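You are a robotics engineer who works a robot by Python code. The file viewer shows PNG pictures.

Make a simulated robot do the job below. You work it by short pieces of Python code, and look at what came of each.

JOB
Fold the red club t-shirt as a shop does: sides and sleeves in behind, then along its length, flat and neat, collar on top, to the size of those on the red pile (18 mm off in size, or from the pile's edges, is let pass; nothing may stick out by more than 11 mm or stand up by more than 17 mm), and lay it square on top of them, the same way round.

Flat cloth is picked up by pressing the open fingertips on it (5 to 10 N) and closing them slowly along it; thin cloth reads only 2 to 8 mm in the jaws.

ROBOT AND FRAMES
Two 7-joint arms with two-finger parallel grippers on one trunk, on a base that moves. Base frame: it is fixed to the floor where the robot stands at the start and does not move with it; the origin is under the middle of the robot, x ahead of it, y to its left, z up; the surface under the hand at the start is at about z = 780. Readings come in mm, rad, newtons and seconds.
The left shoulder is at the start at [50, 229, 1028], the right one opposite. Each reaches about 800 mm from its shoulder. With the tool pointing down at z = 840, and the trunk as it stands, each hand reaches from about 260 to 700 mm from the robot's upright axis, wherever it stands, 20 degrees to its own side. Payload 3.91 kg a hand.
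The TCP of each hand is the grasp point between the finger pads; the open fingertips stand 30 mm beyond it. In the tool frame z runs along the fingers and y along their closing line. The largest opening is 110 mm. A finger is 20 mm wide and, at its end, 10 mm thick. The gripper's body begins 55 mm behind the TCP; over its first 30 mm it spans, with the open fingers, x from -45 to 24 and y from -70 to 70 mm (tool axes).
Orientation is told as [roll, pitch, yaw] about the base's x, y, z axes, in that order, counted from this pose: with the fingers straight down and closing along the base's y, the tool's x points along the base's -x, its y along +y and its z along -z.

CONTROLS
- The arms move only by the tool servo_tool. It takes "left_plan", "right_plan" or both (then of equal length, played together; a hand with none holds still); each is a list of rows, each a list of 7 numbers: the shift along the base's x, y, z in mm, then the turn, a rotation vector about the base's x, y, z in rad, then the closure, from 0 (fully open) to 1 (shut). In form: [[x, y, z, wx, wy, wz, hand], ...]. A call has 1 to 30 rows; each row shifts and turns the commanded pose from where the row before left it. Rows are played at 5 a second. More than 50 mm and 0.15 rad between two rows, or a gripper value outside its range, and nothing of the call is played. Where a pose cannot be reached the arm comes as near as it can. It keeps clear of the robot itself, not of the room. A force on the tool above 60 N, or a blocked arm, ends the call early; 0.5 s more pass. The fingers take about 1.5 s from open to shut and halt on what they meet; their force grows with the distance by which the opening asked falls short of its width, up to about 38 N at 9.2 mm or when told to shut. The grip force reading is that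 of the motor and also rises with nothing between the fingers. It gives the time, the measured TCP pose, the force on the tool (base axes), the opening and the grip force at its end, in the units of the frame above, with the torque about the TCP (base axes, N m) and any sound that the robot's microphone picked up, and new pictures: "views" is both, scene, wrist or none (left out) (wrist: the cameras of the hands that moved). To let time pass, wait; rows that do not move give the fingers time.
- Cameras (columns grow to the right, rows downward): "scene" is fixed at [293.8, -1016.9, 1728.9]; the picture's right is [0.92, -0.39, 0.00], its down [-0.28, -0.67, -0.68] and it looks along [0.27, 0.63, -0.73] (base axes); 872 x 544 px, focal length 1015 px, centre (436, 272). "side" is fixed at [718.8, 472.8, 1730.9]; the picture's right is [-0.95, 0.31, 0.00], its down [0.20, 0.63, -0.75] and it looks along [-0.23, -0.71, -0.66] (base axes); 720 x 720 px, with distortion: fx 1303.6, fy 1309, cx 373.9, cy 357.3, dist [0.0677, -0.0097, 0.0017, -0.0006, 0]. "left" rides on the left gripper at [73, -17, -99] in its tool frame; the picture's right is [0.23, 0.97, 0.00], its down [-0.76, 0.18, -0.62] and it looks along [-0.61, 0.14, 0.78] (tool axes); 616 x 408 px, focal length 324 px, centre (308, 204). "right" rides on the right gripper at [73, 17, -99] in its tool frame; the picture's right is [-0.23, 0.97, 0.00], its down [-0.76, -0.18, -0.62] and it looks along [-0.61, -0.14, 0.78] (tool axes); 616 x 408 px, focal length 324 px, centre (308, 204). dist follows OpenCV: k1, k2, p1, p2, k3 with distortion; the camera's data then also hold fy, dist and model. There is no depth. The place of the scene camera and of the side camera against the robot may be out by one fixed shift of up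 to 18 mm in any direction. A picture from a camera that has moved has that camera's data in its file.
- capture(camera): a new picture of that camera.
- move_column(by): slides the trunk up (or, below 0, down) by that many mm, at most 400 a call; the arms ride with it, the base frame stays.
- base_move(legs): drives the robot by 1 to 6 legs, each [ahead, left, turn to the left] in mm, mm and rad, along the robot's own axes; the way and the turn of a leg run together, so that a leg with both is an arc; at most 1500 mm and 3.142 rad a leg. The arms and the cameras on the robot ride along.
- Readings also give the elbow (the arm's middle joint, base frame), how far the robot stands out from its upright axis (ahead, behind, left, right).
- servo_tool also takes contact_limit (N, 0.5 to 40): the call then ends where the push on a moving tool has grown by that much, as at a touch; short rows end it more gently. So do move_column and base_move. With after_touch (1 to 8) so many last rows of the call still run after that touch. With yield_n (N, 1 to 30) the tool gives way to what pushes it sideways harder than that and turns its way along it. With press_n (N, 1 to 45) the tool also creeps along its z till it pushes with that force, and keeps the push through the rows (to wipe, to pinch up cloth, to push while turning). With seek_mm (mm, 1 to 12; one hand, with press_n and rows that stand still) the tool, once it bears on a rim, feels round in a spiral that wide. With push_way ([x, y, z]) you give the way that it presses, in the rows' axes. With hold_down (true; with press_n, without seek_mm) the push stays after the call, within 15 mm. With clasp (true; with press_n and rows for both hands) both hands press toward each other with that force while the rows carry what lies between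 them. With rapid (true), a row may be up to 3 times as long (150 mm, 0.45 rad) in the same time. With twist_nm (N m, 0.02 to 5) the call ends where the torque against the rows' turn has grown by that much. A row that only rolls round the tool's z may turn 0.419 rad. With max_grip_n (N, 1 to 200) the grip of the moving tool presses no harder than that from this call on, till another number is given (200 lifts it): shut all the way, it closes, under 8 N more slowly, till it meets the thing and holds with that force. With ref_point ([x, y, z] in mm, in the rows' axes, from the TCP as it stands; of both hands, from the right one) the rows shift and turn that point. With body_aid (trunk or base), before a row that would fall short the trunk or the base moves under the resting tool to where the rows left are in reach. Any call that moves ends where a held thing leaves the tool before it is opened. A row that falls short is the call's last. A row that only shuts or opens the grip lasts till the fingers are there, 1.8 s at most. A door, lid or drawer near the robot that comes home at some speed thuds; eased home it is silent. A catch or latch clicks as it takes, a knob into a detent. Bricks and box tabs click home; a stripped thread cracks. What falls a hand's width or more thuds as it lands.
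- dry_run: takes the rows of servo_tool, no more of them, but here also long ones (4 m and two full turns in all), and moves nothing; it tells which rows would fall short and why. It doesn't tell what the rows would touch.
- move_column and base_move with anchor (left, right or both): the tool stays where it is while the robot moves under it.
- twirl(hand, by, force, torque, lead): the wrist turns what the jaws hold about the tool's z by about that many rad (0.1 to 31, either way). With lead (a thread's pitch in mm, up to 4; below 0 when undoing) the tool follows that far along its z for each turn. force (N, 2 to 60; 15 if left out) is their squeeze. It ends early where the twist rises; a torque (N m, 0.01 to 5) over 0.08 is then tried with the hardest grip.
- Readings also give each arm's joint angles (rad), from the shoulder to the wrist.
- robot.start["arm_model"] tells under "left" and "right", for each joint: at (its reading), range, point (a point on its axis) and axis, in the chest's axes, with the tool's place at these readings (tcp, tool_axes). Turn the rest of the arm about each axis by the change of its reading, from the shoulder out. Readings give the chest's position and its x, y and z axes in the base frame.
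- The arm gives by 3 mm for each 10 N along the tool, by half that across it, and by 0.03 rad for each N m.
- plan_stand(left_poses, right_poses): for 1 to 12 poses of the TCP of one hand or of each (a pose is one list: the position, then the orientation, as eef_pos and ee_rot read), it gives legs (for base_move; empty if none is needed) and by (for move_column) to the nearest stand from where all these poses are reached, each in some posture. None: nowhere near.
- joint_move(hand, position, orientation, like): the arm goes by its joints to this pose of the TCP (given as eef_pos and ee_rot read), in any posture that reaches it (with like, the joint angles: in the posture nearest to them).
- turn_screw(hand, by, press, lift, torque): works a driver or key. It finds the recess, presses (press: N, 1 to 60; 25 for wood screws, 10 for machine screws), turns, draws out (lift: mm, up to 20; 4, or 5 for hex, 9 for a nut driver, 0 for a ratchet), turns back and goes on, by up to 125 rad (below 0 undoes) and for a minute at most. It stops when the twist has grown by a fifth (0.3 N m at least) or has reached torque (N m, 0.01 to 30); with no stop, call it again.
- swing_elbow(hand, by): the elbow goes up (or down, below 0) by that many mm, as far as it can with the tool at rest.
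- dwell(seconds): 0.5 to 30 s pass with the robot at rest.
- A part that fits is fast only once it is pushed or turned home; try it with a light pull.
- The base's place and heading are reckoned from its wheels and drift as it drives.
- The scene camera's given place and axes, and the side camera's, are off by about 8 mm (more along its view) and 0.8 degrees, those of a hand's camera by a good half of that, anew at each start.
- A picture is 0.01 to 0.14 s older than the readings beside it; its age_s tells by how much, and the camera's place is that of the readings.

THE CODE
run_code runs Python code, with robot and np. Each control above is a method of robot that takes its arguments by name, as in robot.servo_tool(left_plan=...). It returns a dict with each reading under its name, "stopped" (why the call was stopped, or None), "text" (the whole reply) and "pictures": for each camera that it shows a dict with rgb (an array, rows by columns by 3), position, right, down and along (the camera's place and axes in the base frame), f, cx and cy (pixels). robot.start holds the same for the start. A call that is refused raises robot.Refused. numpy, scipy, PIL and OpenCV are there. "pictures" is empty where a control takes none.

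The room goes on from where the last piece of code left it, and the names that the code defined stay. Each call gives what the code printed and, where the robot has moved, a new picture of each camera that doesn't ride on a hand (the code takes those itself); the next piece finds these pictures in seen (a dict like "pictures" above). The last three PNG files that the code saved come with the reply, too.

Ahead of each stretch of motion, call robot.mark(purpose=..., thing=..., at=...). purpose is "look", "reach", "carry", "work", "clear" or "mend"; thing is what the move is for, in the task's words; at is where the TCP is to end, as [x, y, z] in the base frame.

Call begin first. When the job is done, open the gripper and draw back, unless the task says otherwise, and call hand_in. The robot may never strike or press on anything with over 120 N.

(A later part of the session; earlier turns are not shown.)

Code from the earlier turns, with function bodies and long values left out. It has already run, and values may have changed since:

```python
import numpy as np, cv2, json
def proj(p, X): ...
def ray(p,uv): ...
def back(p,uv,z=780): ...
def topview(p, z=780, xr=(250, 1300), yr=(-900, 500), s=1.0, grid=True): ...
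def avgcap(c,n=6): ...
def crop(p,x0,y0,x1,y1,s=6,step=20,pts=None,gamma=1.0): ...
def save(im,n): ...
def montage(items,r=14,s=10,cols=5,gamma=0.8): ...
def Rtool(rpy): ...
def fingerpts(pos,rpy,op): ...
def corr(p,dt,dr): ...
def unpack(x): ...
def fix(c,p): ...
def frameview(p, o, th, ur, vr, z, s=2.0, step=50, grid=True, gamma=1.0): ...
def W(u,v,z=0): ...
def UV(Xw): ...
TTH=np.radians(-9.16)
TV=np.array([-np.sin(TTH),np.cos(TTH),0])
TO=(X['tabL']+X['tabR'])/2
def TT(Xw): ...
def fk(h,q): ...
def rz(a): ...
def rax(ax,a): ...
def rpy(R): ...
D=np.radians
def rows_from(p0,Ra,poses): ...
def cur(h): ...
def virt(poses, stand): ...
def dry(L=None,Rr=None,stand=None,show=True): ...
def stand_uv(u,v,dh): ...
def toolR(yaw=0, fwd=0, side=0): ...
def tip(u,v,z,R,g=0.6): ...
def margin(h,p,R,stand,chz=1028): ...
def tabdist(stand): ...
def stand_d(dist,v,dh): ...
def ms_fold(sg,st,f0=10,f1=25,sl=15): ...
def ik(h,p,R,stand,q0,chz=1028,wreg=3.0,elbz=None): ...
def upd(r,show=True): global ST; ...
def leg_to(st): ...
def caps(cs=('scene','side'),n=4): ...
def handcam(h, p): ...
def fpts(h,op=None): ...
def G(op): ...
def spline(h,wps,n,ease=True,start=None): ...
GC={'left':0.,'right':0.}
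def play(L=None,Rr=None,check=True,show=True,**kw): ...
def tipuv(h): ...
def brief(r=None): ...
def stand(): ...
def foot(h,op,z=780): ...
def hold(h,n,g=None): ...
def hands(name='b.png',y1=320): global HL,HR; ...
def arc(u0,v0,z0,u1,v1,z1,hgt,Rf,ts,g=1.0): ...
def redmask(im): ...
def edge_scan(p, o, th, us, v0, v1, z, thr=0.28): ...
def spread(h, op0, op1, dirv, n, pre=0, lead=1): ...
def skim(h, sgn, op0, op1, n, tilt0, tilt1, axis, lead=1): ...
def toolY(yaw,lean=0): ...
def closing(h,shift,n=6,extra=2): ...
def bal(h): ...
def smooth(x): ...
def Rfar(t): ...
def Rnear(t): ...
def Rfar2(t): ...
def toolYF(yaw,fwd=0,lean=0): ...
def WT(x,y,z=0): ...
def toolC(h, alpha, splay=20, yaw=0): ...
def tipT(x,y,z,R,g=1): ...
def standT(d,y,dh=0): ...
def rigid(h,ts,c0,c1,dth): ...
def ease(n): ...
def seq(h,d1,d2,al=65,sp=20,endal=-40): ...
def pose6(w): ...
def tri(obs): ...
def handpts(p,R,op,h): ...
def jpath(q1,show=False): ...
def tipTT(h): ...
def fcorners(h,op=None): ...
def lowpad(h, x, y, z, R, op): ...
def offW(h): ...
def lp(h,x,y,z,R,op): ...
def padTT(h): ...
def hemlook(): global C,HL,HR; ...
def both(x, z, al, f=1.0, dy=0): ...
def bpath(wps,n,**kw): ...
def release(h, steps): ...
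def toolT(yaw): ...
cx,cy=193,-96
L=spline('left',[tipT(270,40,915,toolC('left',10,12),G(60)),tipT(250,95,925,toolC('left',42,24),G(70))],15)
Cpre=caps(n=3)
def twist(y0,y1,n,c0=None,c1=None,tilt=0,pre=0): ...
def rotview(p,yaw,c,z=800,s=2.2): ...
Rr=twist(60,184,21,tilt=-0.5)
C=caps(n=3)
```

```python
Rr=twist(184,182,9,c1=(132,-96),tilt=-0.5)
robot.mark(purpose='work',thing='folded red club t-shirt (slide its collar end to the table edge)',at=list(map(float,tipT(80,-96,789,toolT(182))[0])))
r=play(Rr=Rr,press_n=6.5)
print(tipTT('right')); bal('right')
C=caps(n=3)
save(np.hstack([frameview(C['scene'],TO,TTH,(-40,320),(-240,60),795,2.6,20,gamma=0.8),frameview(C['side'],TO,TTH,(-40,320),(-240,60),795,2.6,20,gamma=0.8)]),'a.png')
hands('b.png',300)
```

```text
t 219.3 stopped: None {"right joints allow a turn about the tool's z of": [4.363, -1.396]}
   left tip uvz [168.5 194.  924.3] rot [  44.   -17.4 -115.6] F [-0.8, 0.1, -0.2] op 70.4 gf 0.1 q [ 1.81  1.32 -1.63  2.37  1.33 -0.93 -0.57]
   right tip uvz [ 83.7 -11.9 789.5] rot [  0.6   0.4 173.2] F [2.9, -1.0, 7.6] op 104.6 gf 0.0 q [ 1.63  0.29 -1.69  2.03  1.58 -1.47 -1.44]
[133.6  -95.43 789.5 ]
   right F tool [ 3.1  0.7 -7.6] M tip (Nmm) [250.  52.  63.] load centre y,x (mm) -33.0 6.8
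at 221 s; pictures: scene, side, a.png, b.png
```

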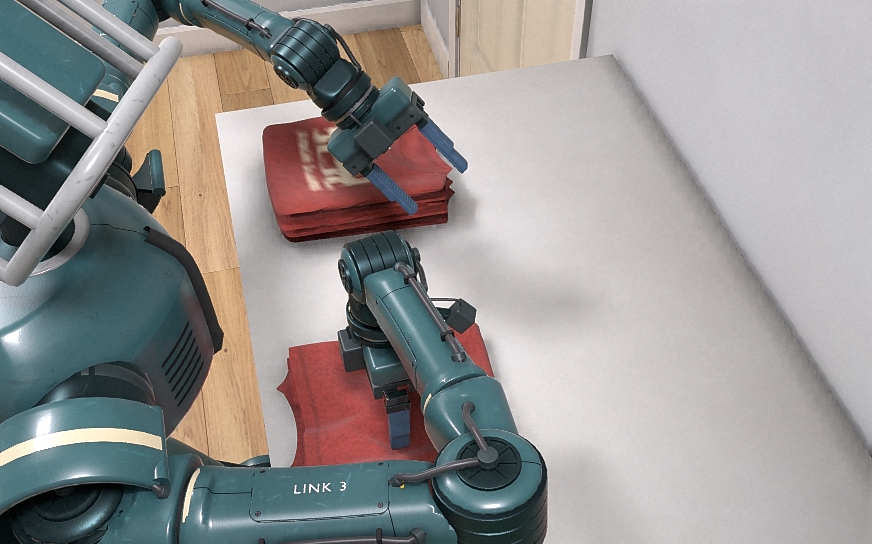

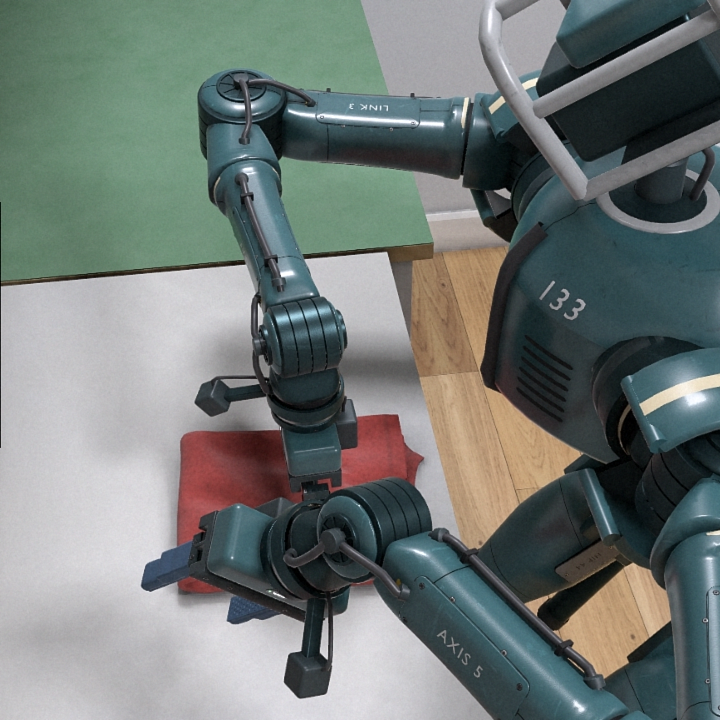

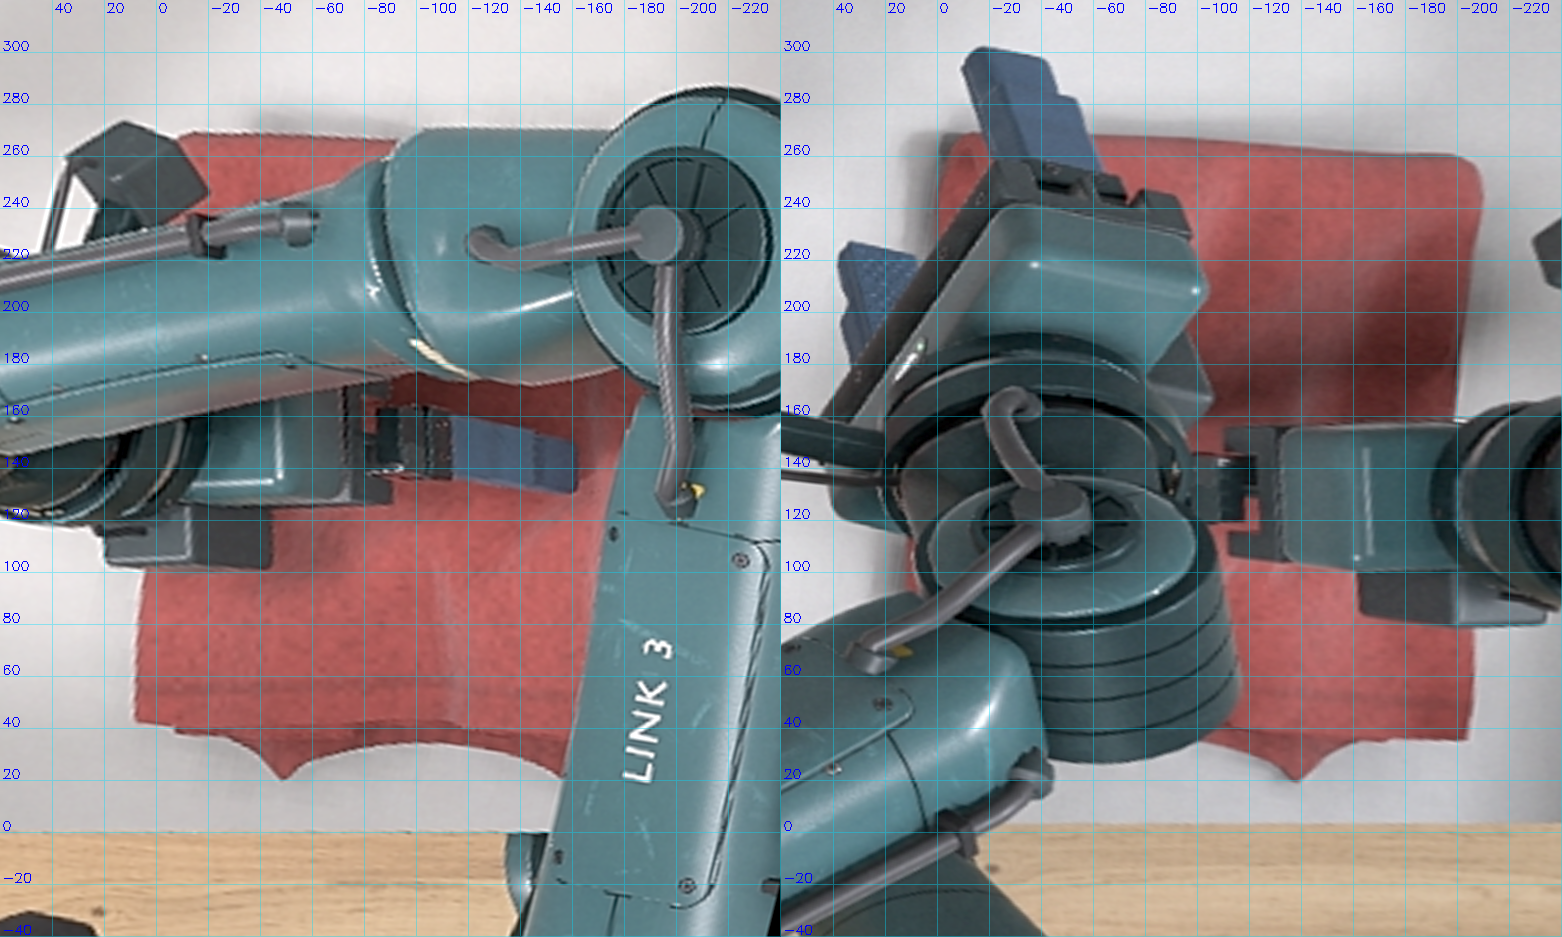

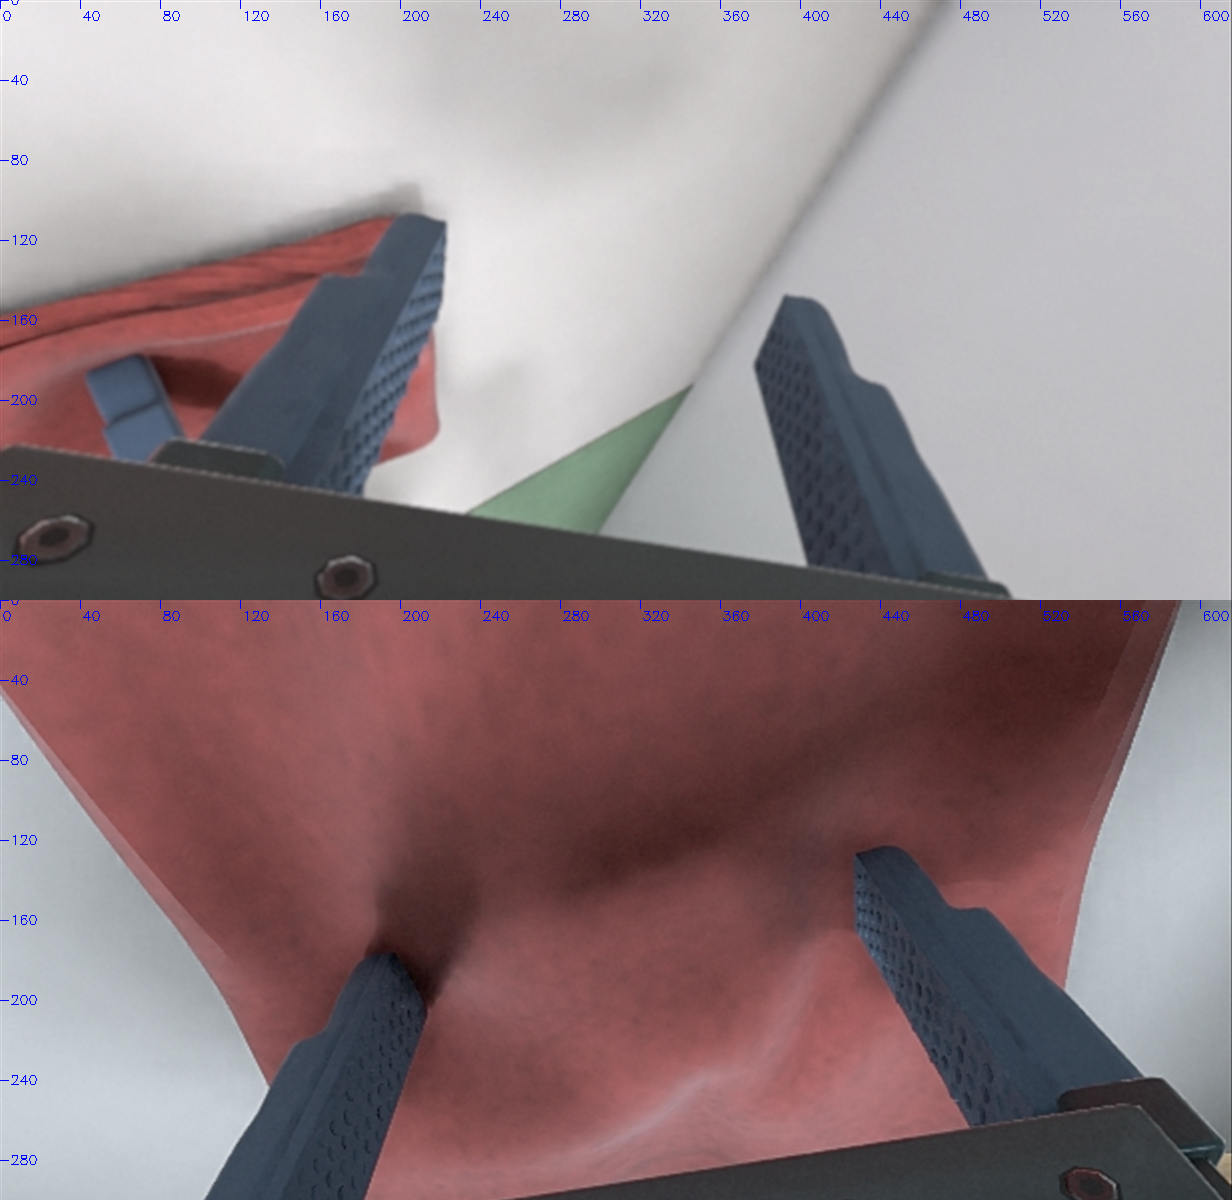

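```python
Rt=toolT(179)@rax([1,0,0],D(0.0))
Rr=spline('right',[tipT(132,-95.5,806,toolT(182),GC['right']),tipT(118,-97,818,toolT(181),GC['right']),tipT(80,-101,818,Rt,GC['right']),tipT(73,-102,811,Rt,GC['right'])],8)
robot.mark(purpose='mend',thing='red club t-shirt (centre the hem on the shoulders)',at=list(map(float,tipT(73,-92,794,Rt)[0])))
r=play(Rr=Rr)
def pklook(x0=-40,x1=320,z=795):
    global C
    C=caps(n=4)
    save(np.hstack([frameview(C['scene'],TO,TTH,(x0,x1),(-240,60),z,2.6,20,gamma=0.8),frameview(C['side'],TO,TTH,(x0,x1),(-240,60),z,2.6,20,gamma=0.8)]),'a.png')
    hands('b.png',300)
print(tipTT('right')); pklook()
```

```text
t 222.7 stopped: None {"right joints allow a turn about the tool's z of": [4.189, -1.745]}
   left tip uvz [168.6 194.1 924.2] rot [  43.9  -17.4 -115.6] F [-0.7, -0.1, -0.4] op 70.4 gf 0.1 q [ 1.81  1.32 -1.63  2.37  1.33 -0.93 -0.57]
   right tip uvz [ 22.8 -28.3 808.8] rot [  0.   -0.3 170.1] F [-0.2, -0.2, 0.3] op 104.6 gf 0.1 q [ 1.66  0.28 -1.64  2.23  1.62 -1.48 -1.18]
[  70.83 -102.03  808.8 ]
at 223 s; pictures: scene, side, a.png, b.png
```

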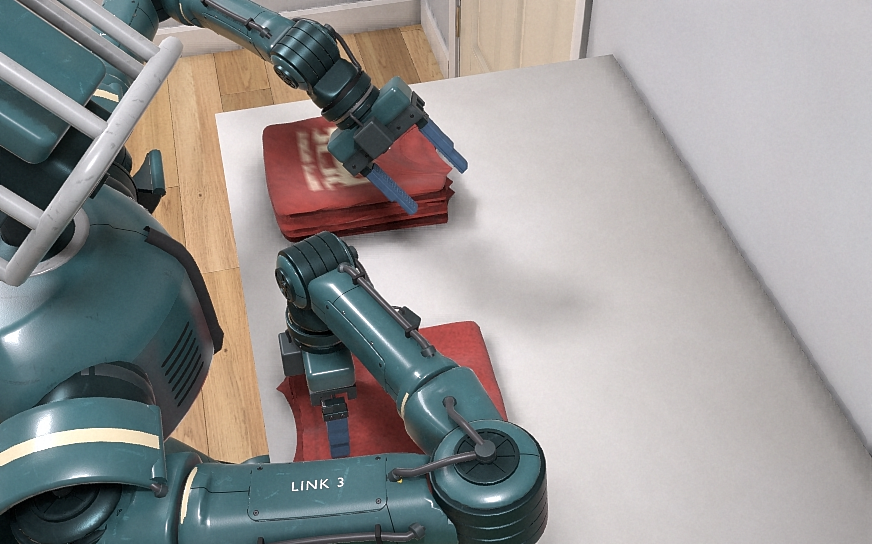

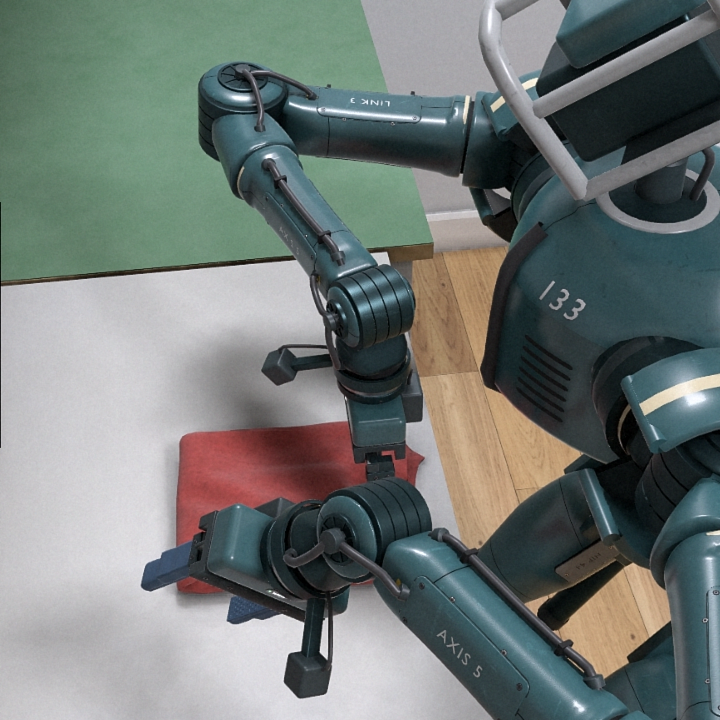

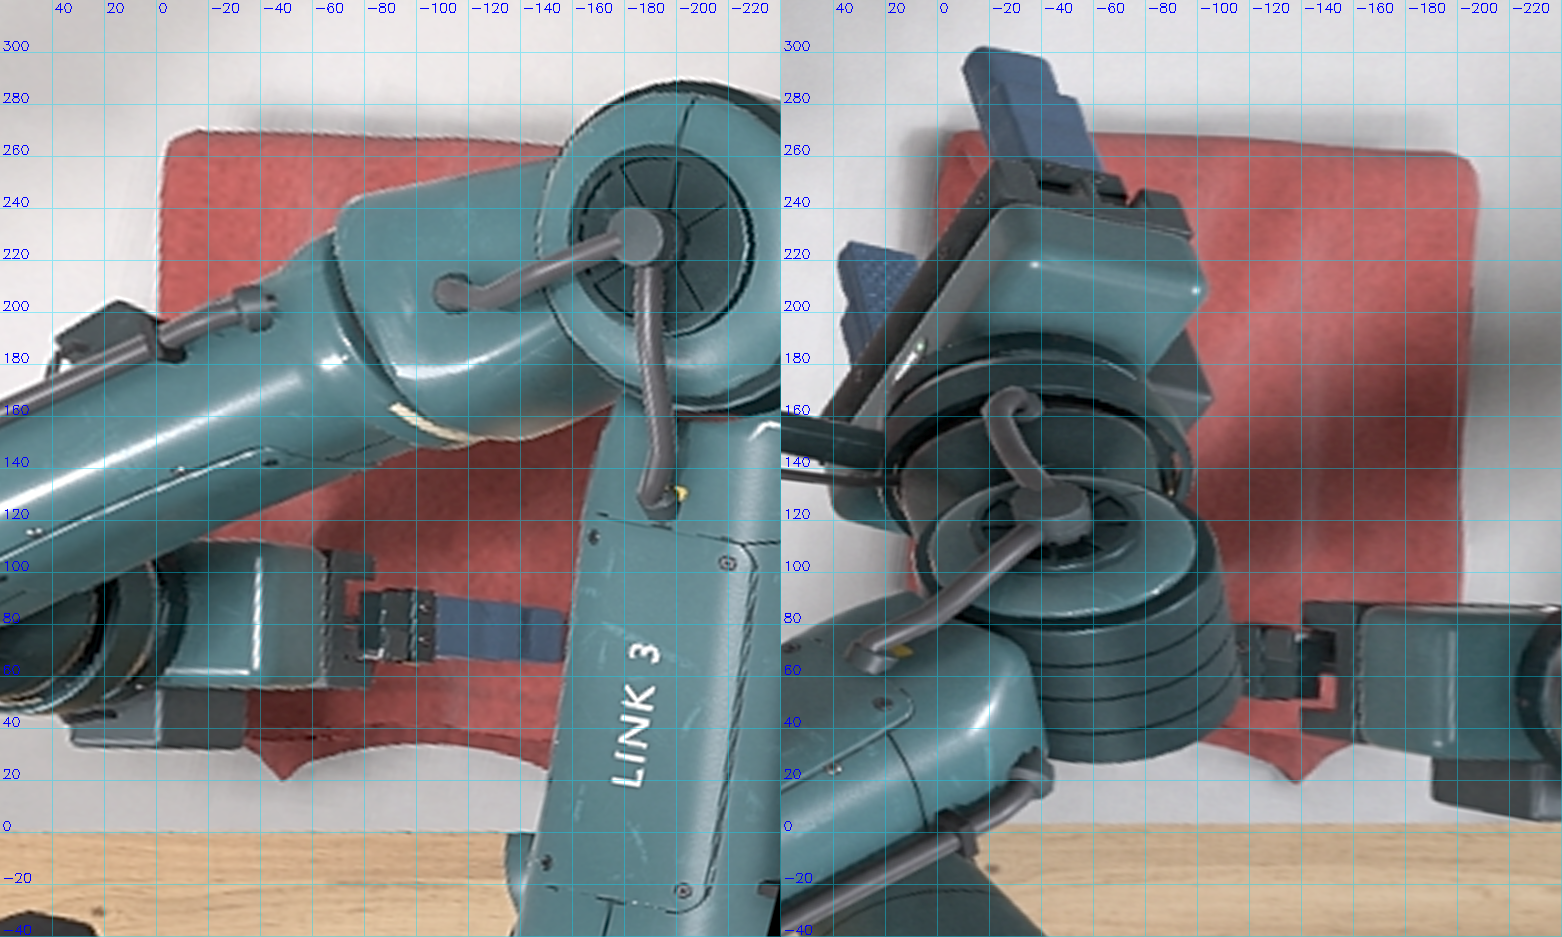

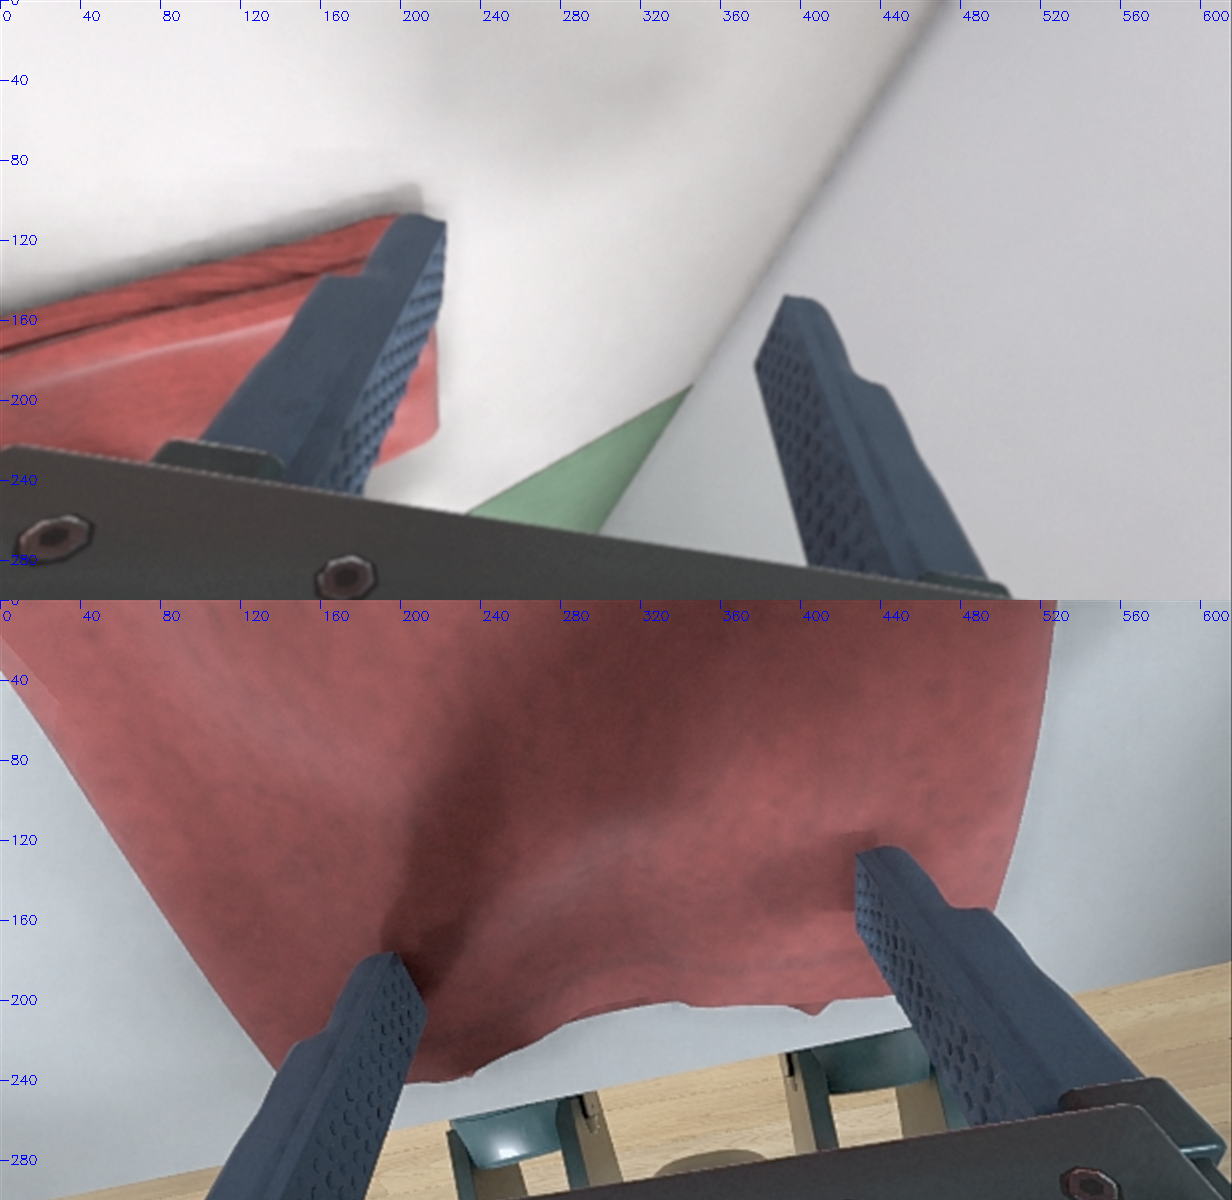

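```python
Rr=[tipT(72,-102,z,Rt,GC['right']) for z in(804,799,795.5,794.5)]
r=play(Rr=Rr); print(tipTT('right')); bal('right')
Ca=caps(n=3); HRa=handcam('right',avgcap('right',3)); HLa=handcam('left',avgcap('left',3))
Rr=[tipT(72,y,794.5,Rt,GC['right']) for y in(-100,-97,-94,-91.5,-91)]
r=play(Rr=Rr); print(tipTT('right')); bal('right')
C=caps(n=3); HR=handcam('right',avgcap('right',3)); HL=handcam('left',avgcap('left',3))
save(np.hstack([frameview(c_['side'],TO,TTH,(0,280),(-240,-100),795,3,20,gamma=0.8) for c_ in(Ca,C)]+[frameview(c_['scene'],TO,TTH,(0,280),(-110,30),795,3,20,gamma=0.8) for c_ in(Ca,C)]),'a.png')
save(np.vstack([crop(p_,0,0,616,280,2,40,gamma=0.7) for p_ in(HRa,HR)]),'b.png')
```

```text
t 223.8 stopped: None {"right joints allow a turn about the tool's z of": [4.189, -1.745]}
   left tip uvz [168.6 194.1 924.2] rot [  43.9  -17.4 -115.6] F [-0.8, 0.1, -0.2] op 70.4 gf 0.0 q [ 1.81  1.32 -1.63  2.37  1.33 -0.93 -0.57]
   right tip uvz [ 24.3 -28.7 794.9] rot [  0.   -0.4 169.7] F [0.1, -0.4, 1.0] op 104.6 gf 0.0 q [ 1.64  0.28 -1.67  2.22  1.58 -1.47 -1.18]
[  72.3  -102.69  794.9 ]
   right F tool [ 0.2  0.4 -1. ] M tip (Nmm) [ 69. -25.  30.] load centre y,x (mm) -68.6 -25.4
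t 225.4 stopped: None {"right joints allow a turn about the tool's z of": [4.189, -1.745]}
   left tip uvz [168.6 194.1 924.2] rot [  43.9  -17.4 -115.6] F [-0.7, 0.2, -0.3] op 70.4 gf 0.0 q [ 1.81  1.32 -1.63  2.37  1.33 -0.93 -0.57]
   right tip uvz [ 22.2 -17.  794.7] rot [  0.1   0.  169.7] F [-0.3, -0.9, 0.9] op 104.6 gf 0.0 q [ 1.64  0.24 -1.66  2.19  1.57 -1.47 -1.16]
[ 72.   -90.78 794.7 ]
   right F tool [-0.1  0.9 -0.9] M tip (Nmm) [99.  1. 20.] load centre y,x (mm) None None
at 225 s; pictures: scene, side, a.png, b.png
```

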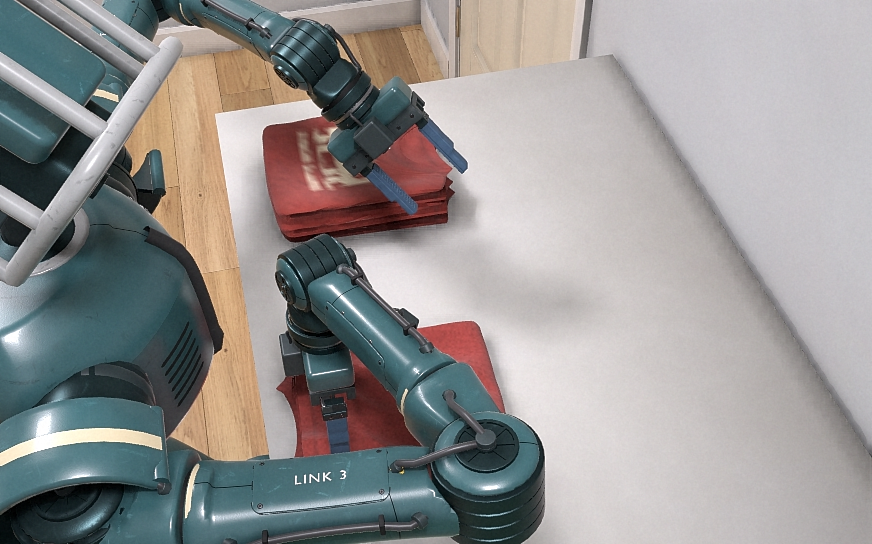

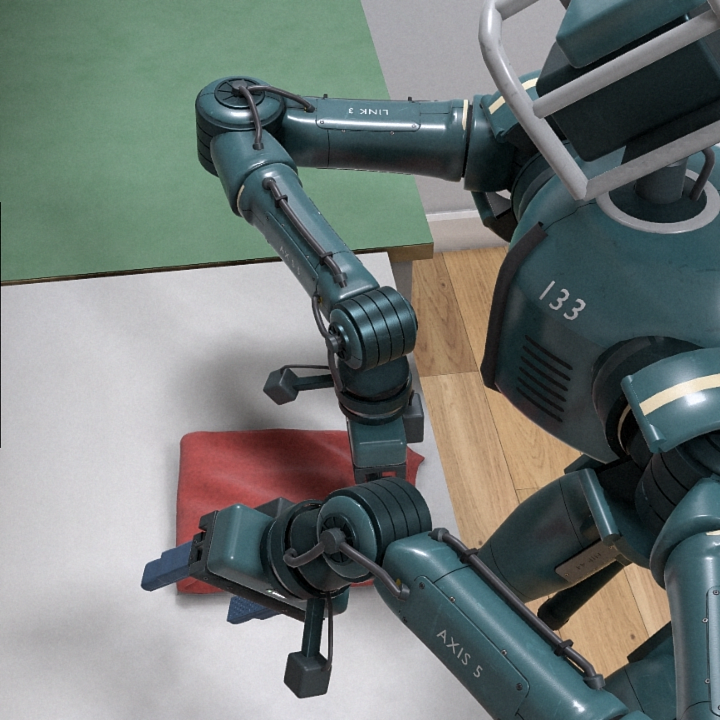

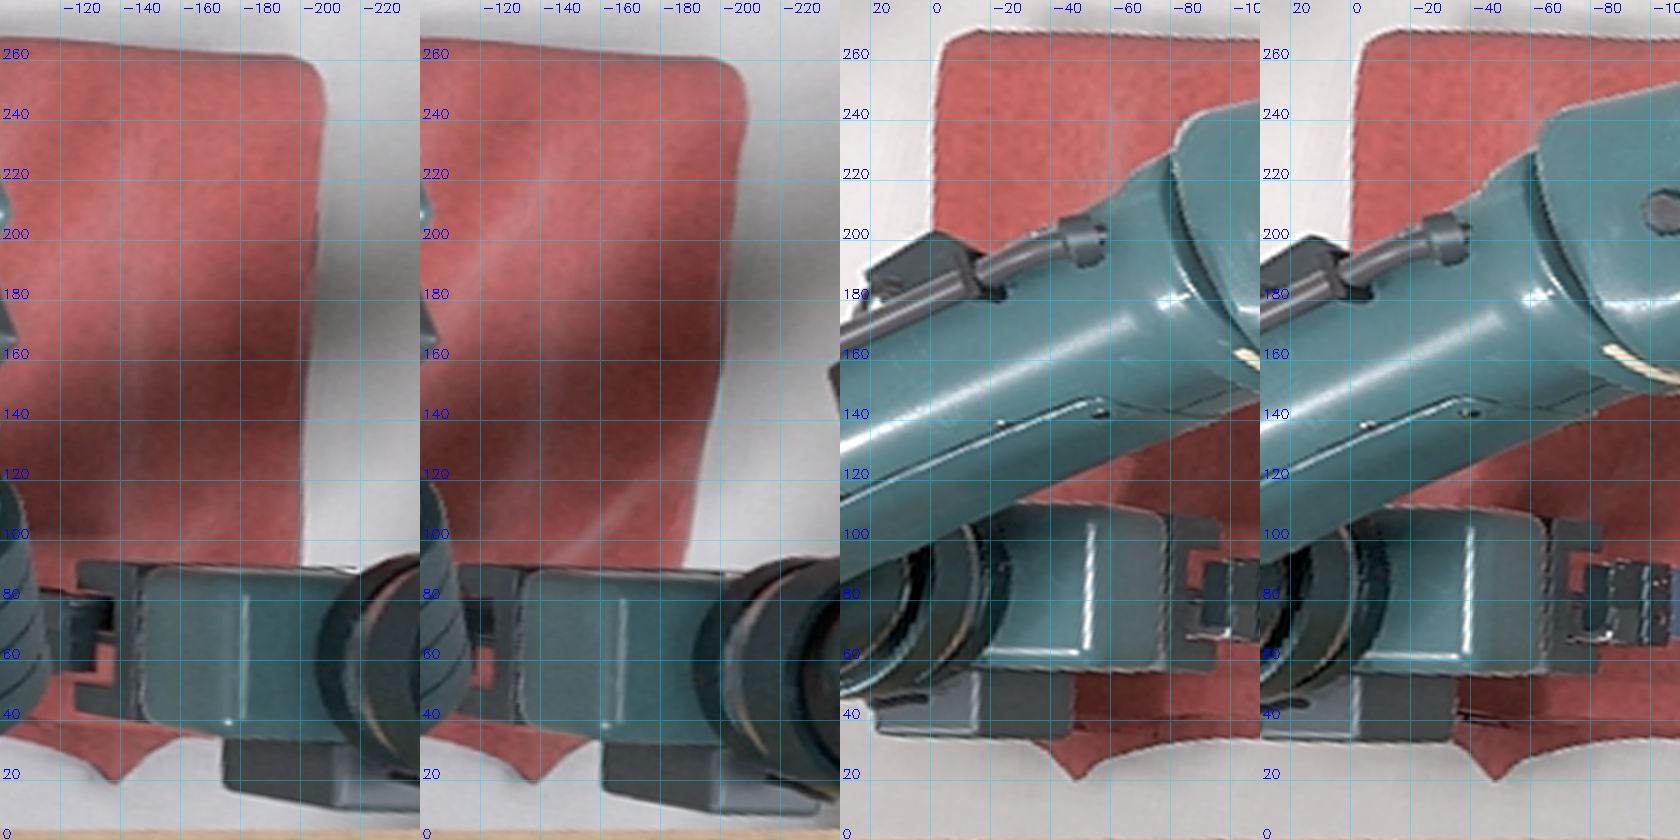

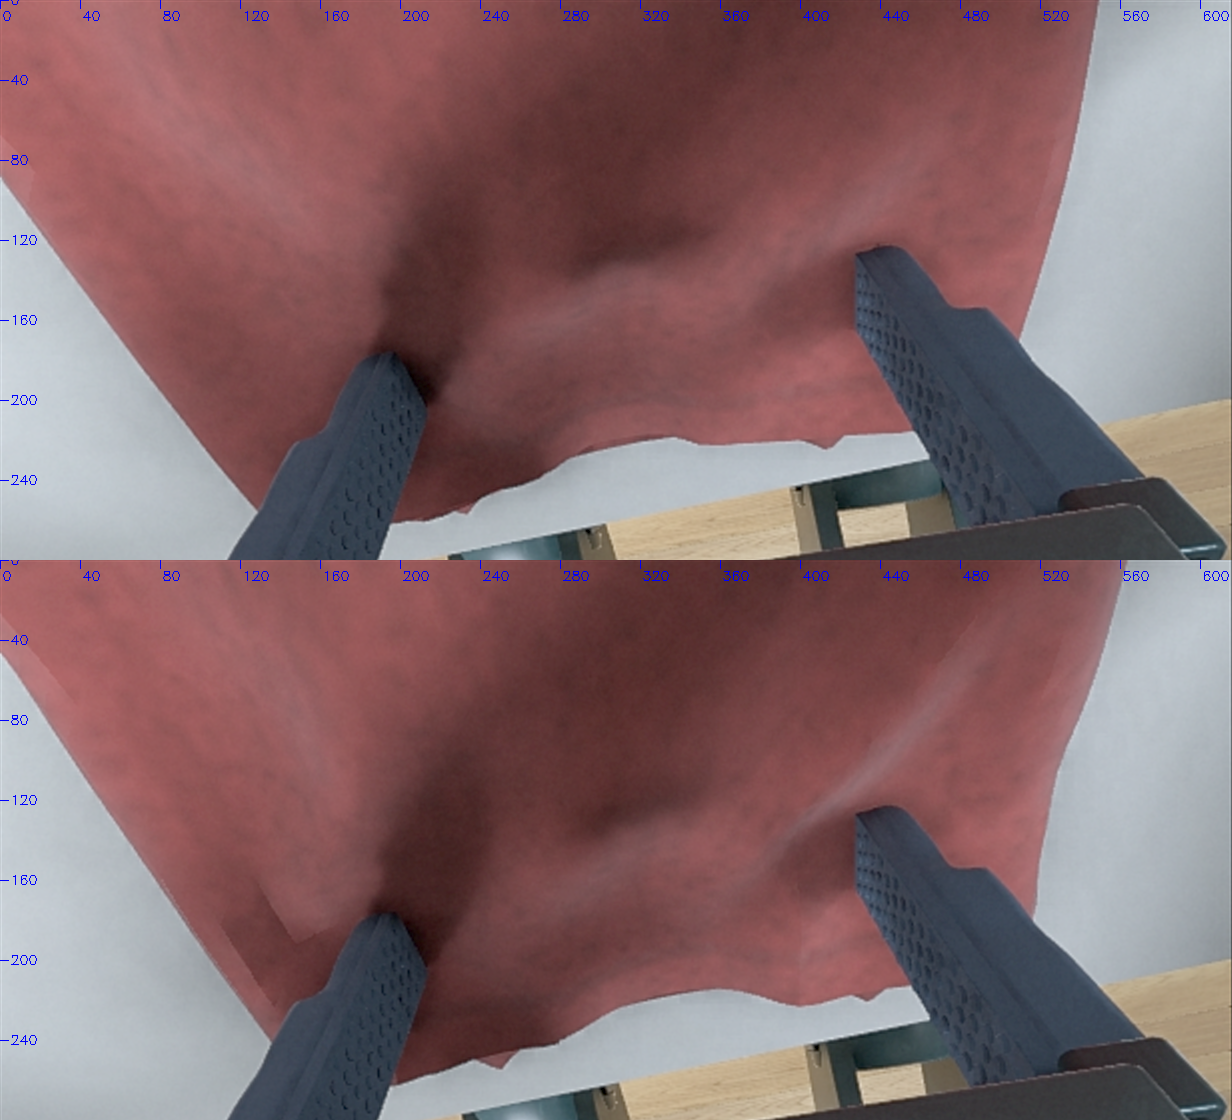

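```python
Rr=[tipT(72,-91,z,Rt@rax([1,0,0],D(0.5)),GC['right']) for z in(793,791.5,790,789,788,787,786)]
robot.mark(purpose='work',thing='folded red club t-shirt (slide its collar end to the table edge)',at=list(map(float,tipT(14,-96,789,toolT(181))[0])))
r=play(Rr=Rr,contact_limit=3); print(tipTT('right')); bal('right')
```

```text
t 227.0 stopped: stopped in row 5 (right hand): the force on the tool changed by as much as was asked; the commanded pose now lies on the row's line, as far along as the tool got {"right joints allow a turn about the tool's z of": [4.189, -1.745], 'stopped in row 5 (right hand)': "the force on the tool changed by as much as was asked; the commanded pose now lies on the row's line, as far along as the tool got"}
   left tip uvz [168.5 194.  924.2] rot [  43.9  -17.4 -115.6] F [-0.6, 0.2, -0.2] op 70.4 gf 0.0 q [ 1.81  1.32 -1.63  2.37  1.33 -0.93 -0.57]
   right tip uvz [ 22.5 -17.2 790.8] rot [ -0.4   0.2 170.1] F [-0.4, -0.7, 2.8] op 104.6 gf 0.0 q [ 1.63  0.24 -1.67  2.2   1.56 -1.46 -1.17]
[ 72.3  -90.99 790.8 ]
   right F tool [-0.3  0.7 -2.8] M tip (Nmm) [63. 11. 60.] load centre y,x (mm) -22.5 4.0
at 227 s; pictures: scene, side
```

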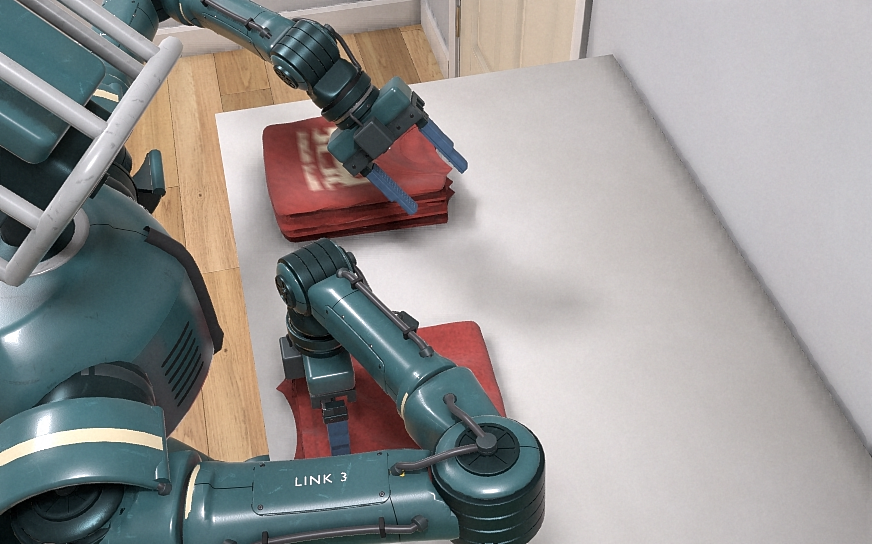

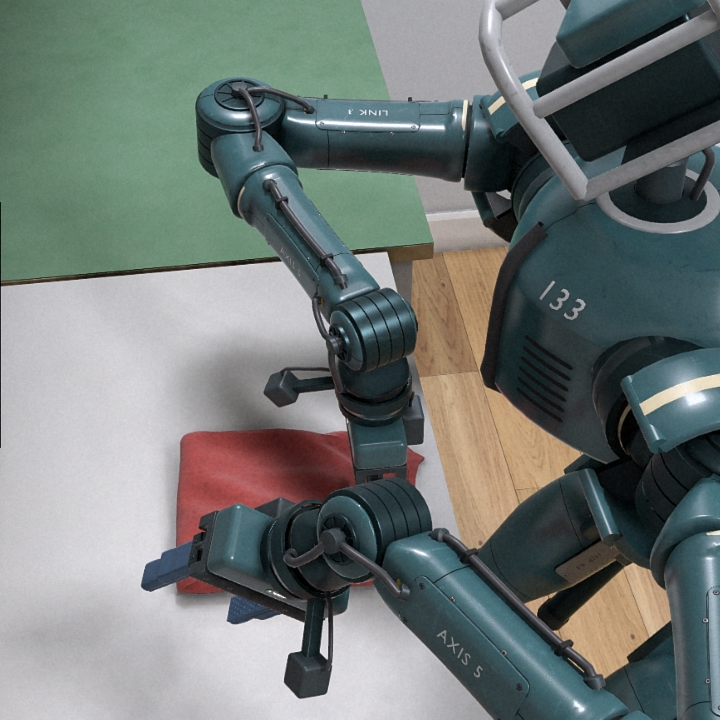

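```python
def slide(c1,y0,y1,n,lean=0,tilt=0.6,pre=1):
    p,R=cur('right'); t0=TT(p+30*R[:,2]); out=[]
    for t in [0]*pre+list(ease(n)):
        c=t0[:2]+(np.array(c1)-t0[:2])*t; Rn=rax(TV,D(lean*t))@toolT(y0+(y1-y0)*t)@rax([1,0,0],D(tilt))
        out.append(tipT(c[0],c[1],t0[2],Rn,GC['right']))
    return out
for lean in(0,8,15):
    print(lean); dry(None,slide((13,-96),179.2,181.6,9,lean))
```

```text
0
every row is in reach
8
every row is in reach
15
every row is in reach
at 227 s; pictures: scene, side
```

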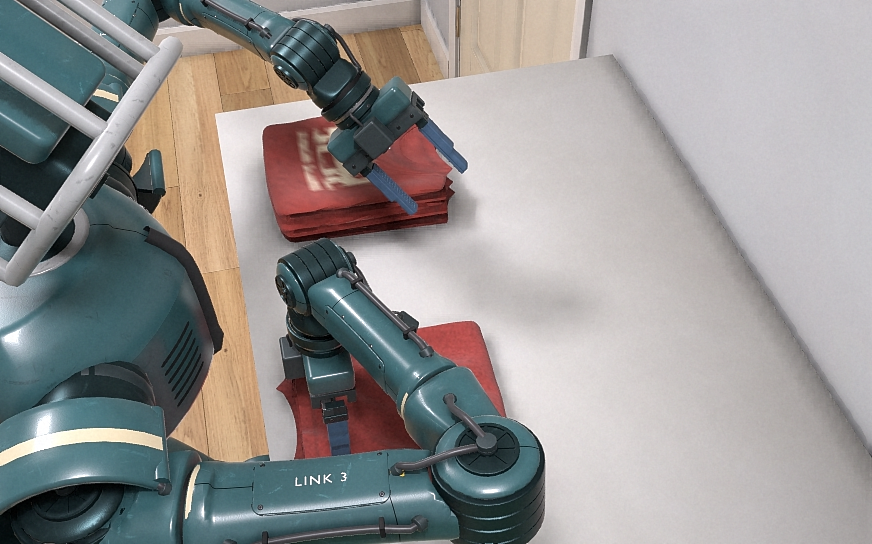

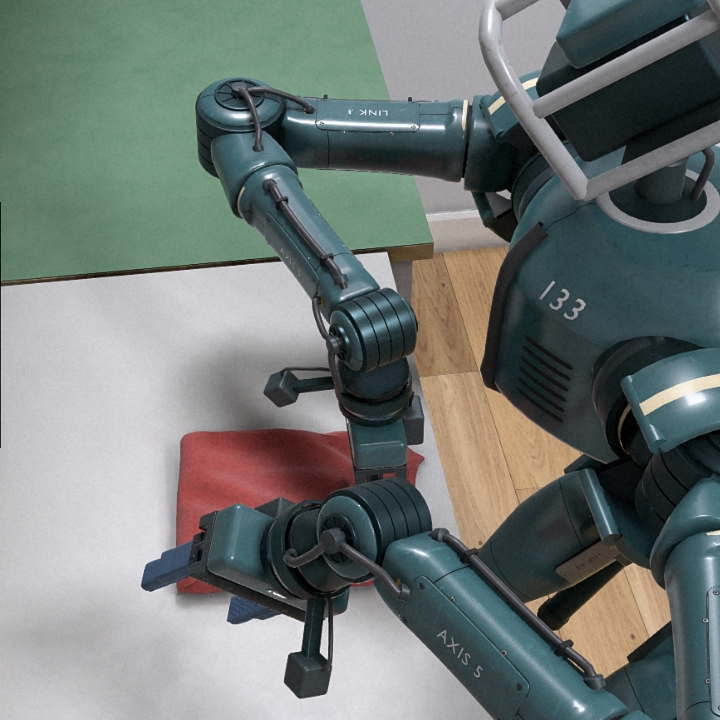

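```python
Rr=slide((13,-96),179.2,181.6,10,9)
r=play(Rr=Rr,press_n=6); print(tipTT('right')); bal('right')
pklook(-80,260)
```

```text
t 229.5 stopped: None {"right joints allow a turn about the tool's z of": [2.269, -1.745]}
   left tip uvz [168.7 194.1 924.2] rot [  43.9  -17.4 -115.6] F [-0.5, -0.1, -0.3] op 70.4 gf 0.0 q [ 1.81  1.32 -1.63  2.37  1.33 -0.93 -0.57]
   right tip uvz [-34.1 -31.1 791.1] rot [ -0.8  -8.7 172.4] F [1.7, -0.6, 4.0] op 104.6 gf 0.0 q [ 1.57  0.24 -1.64  2.28  1.66 -1.44 -1.13]
[ 14.23 -95.87 791.15]
   right F tool [ 1.1  0.3 -4.2] M tip (Nmm) [23. 55.  7.] load centre y,x (mm) -5.3 13.1
at 230 s; pictures: scene, side, a.png, b.png
```

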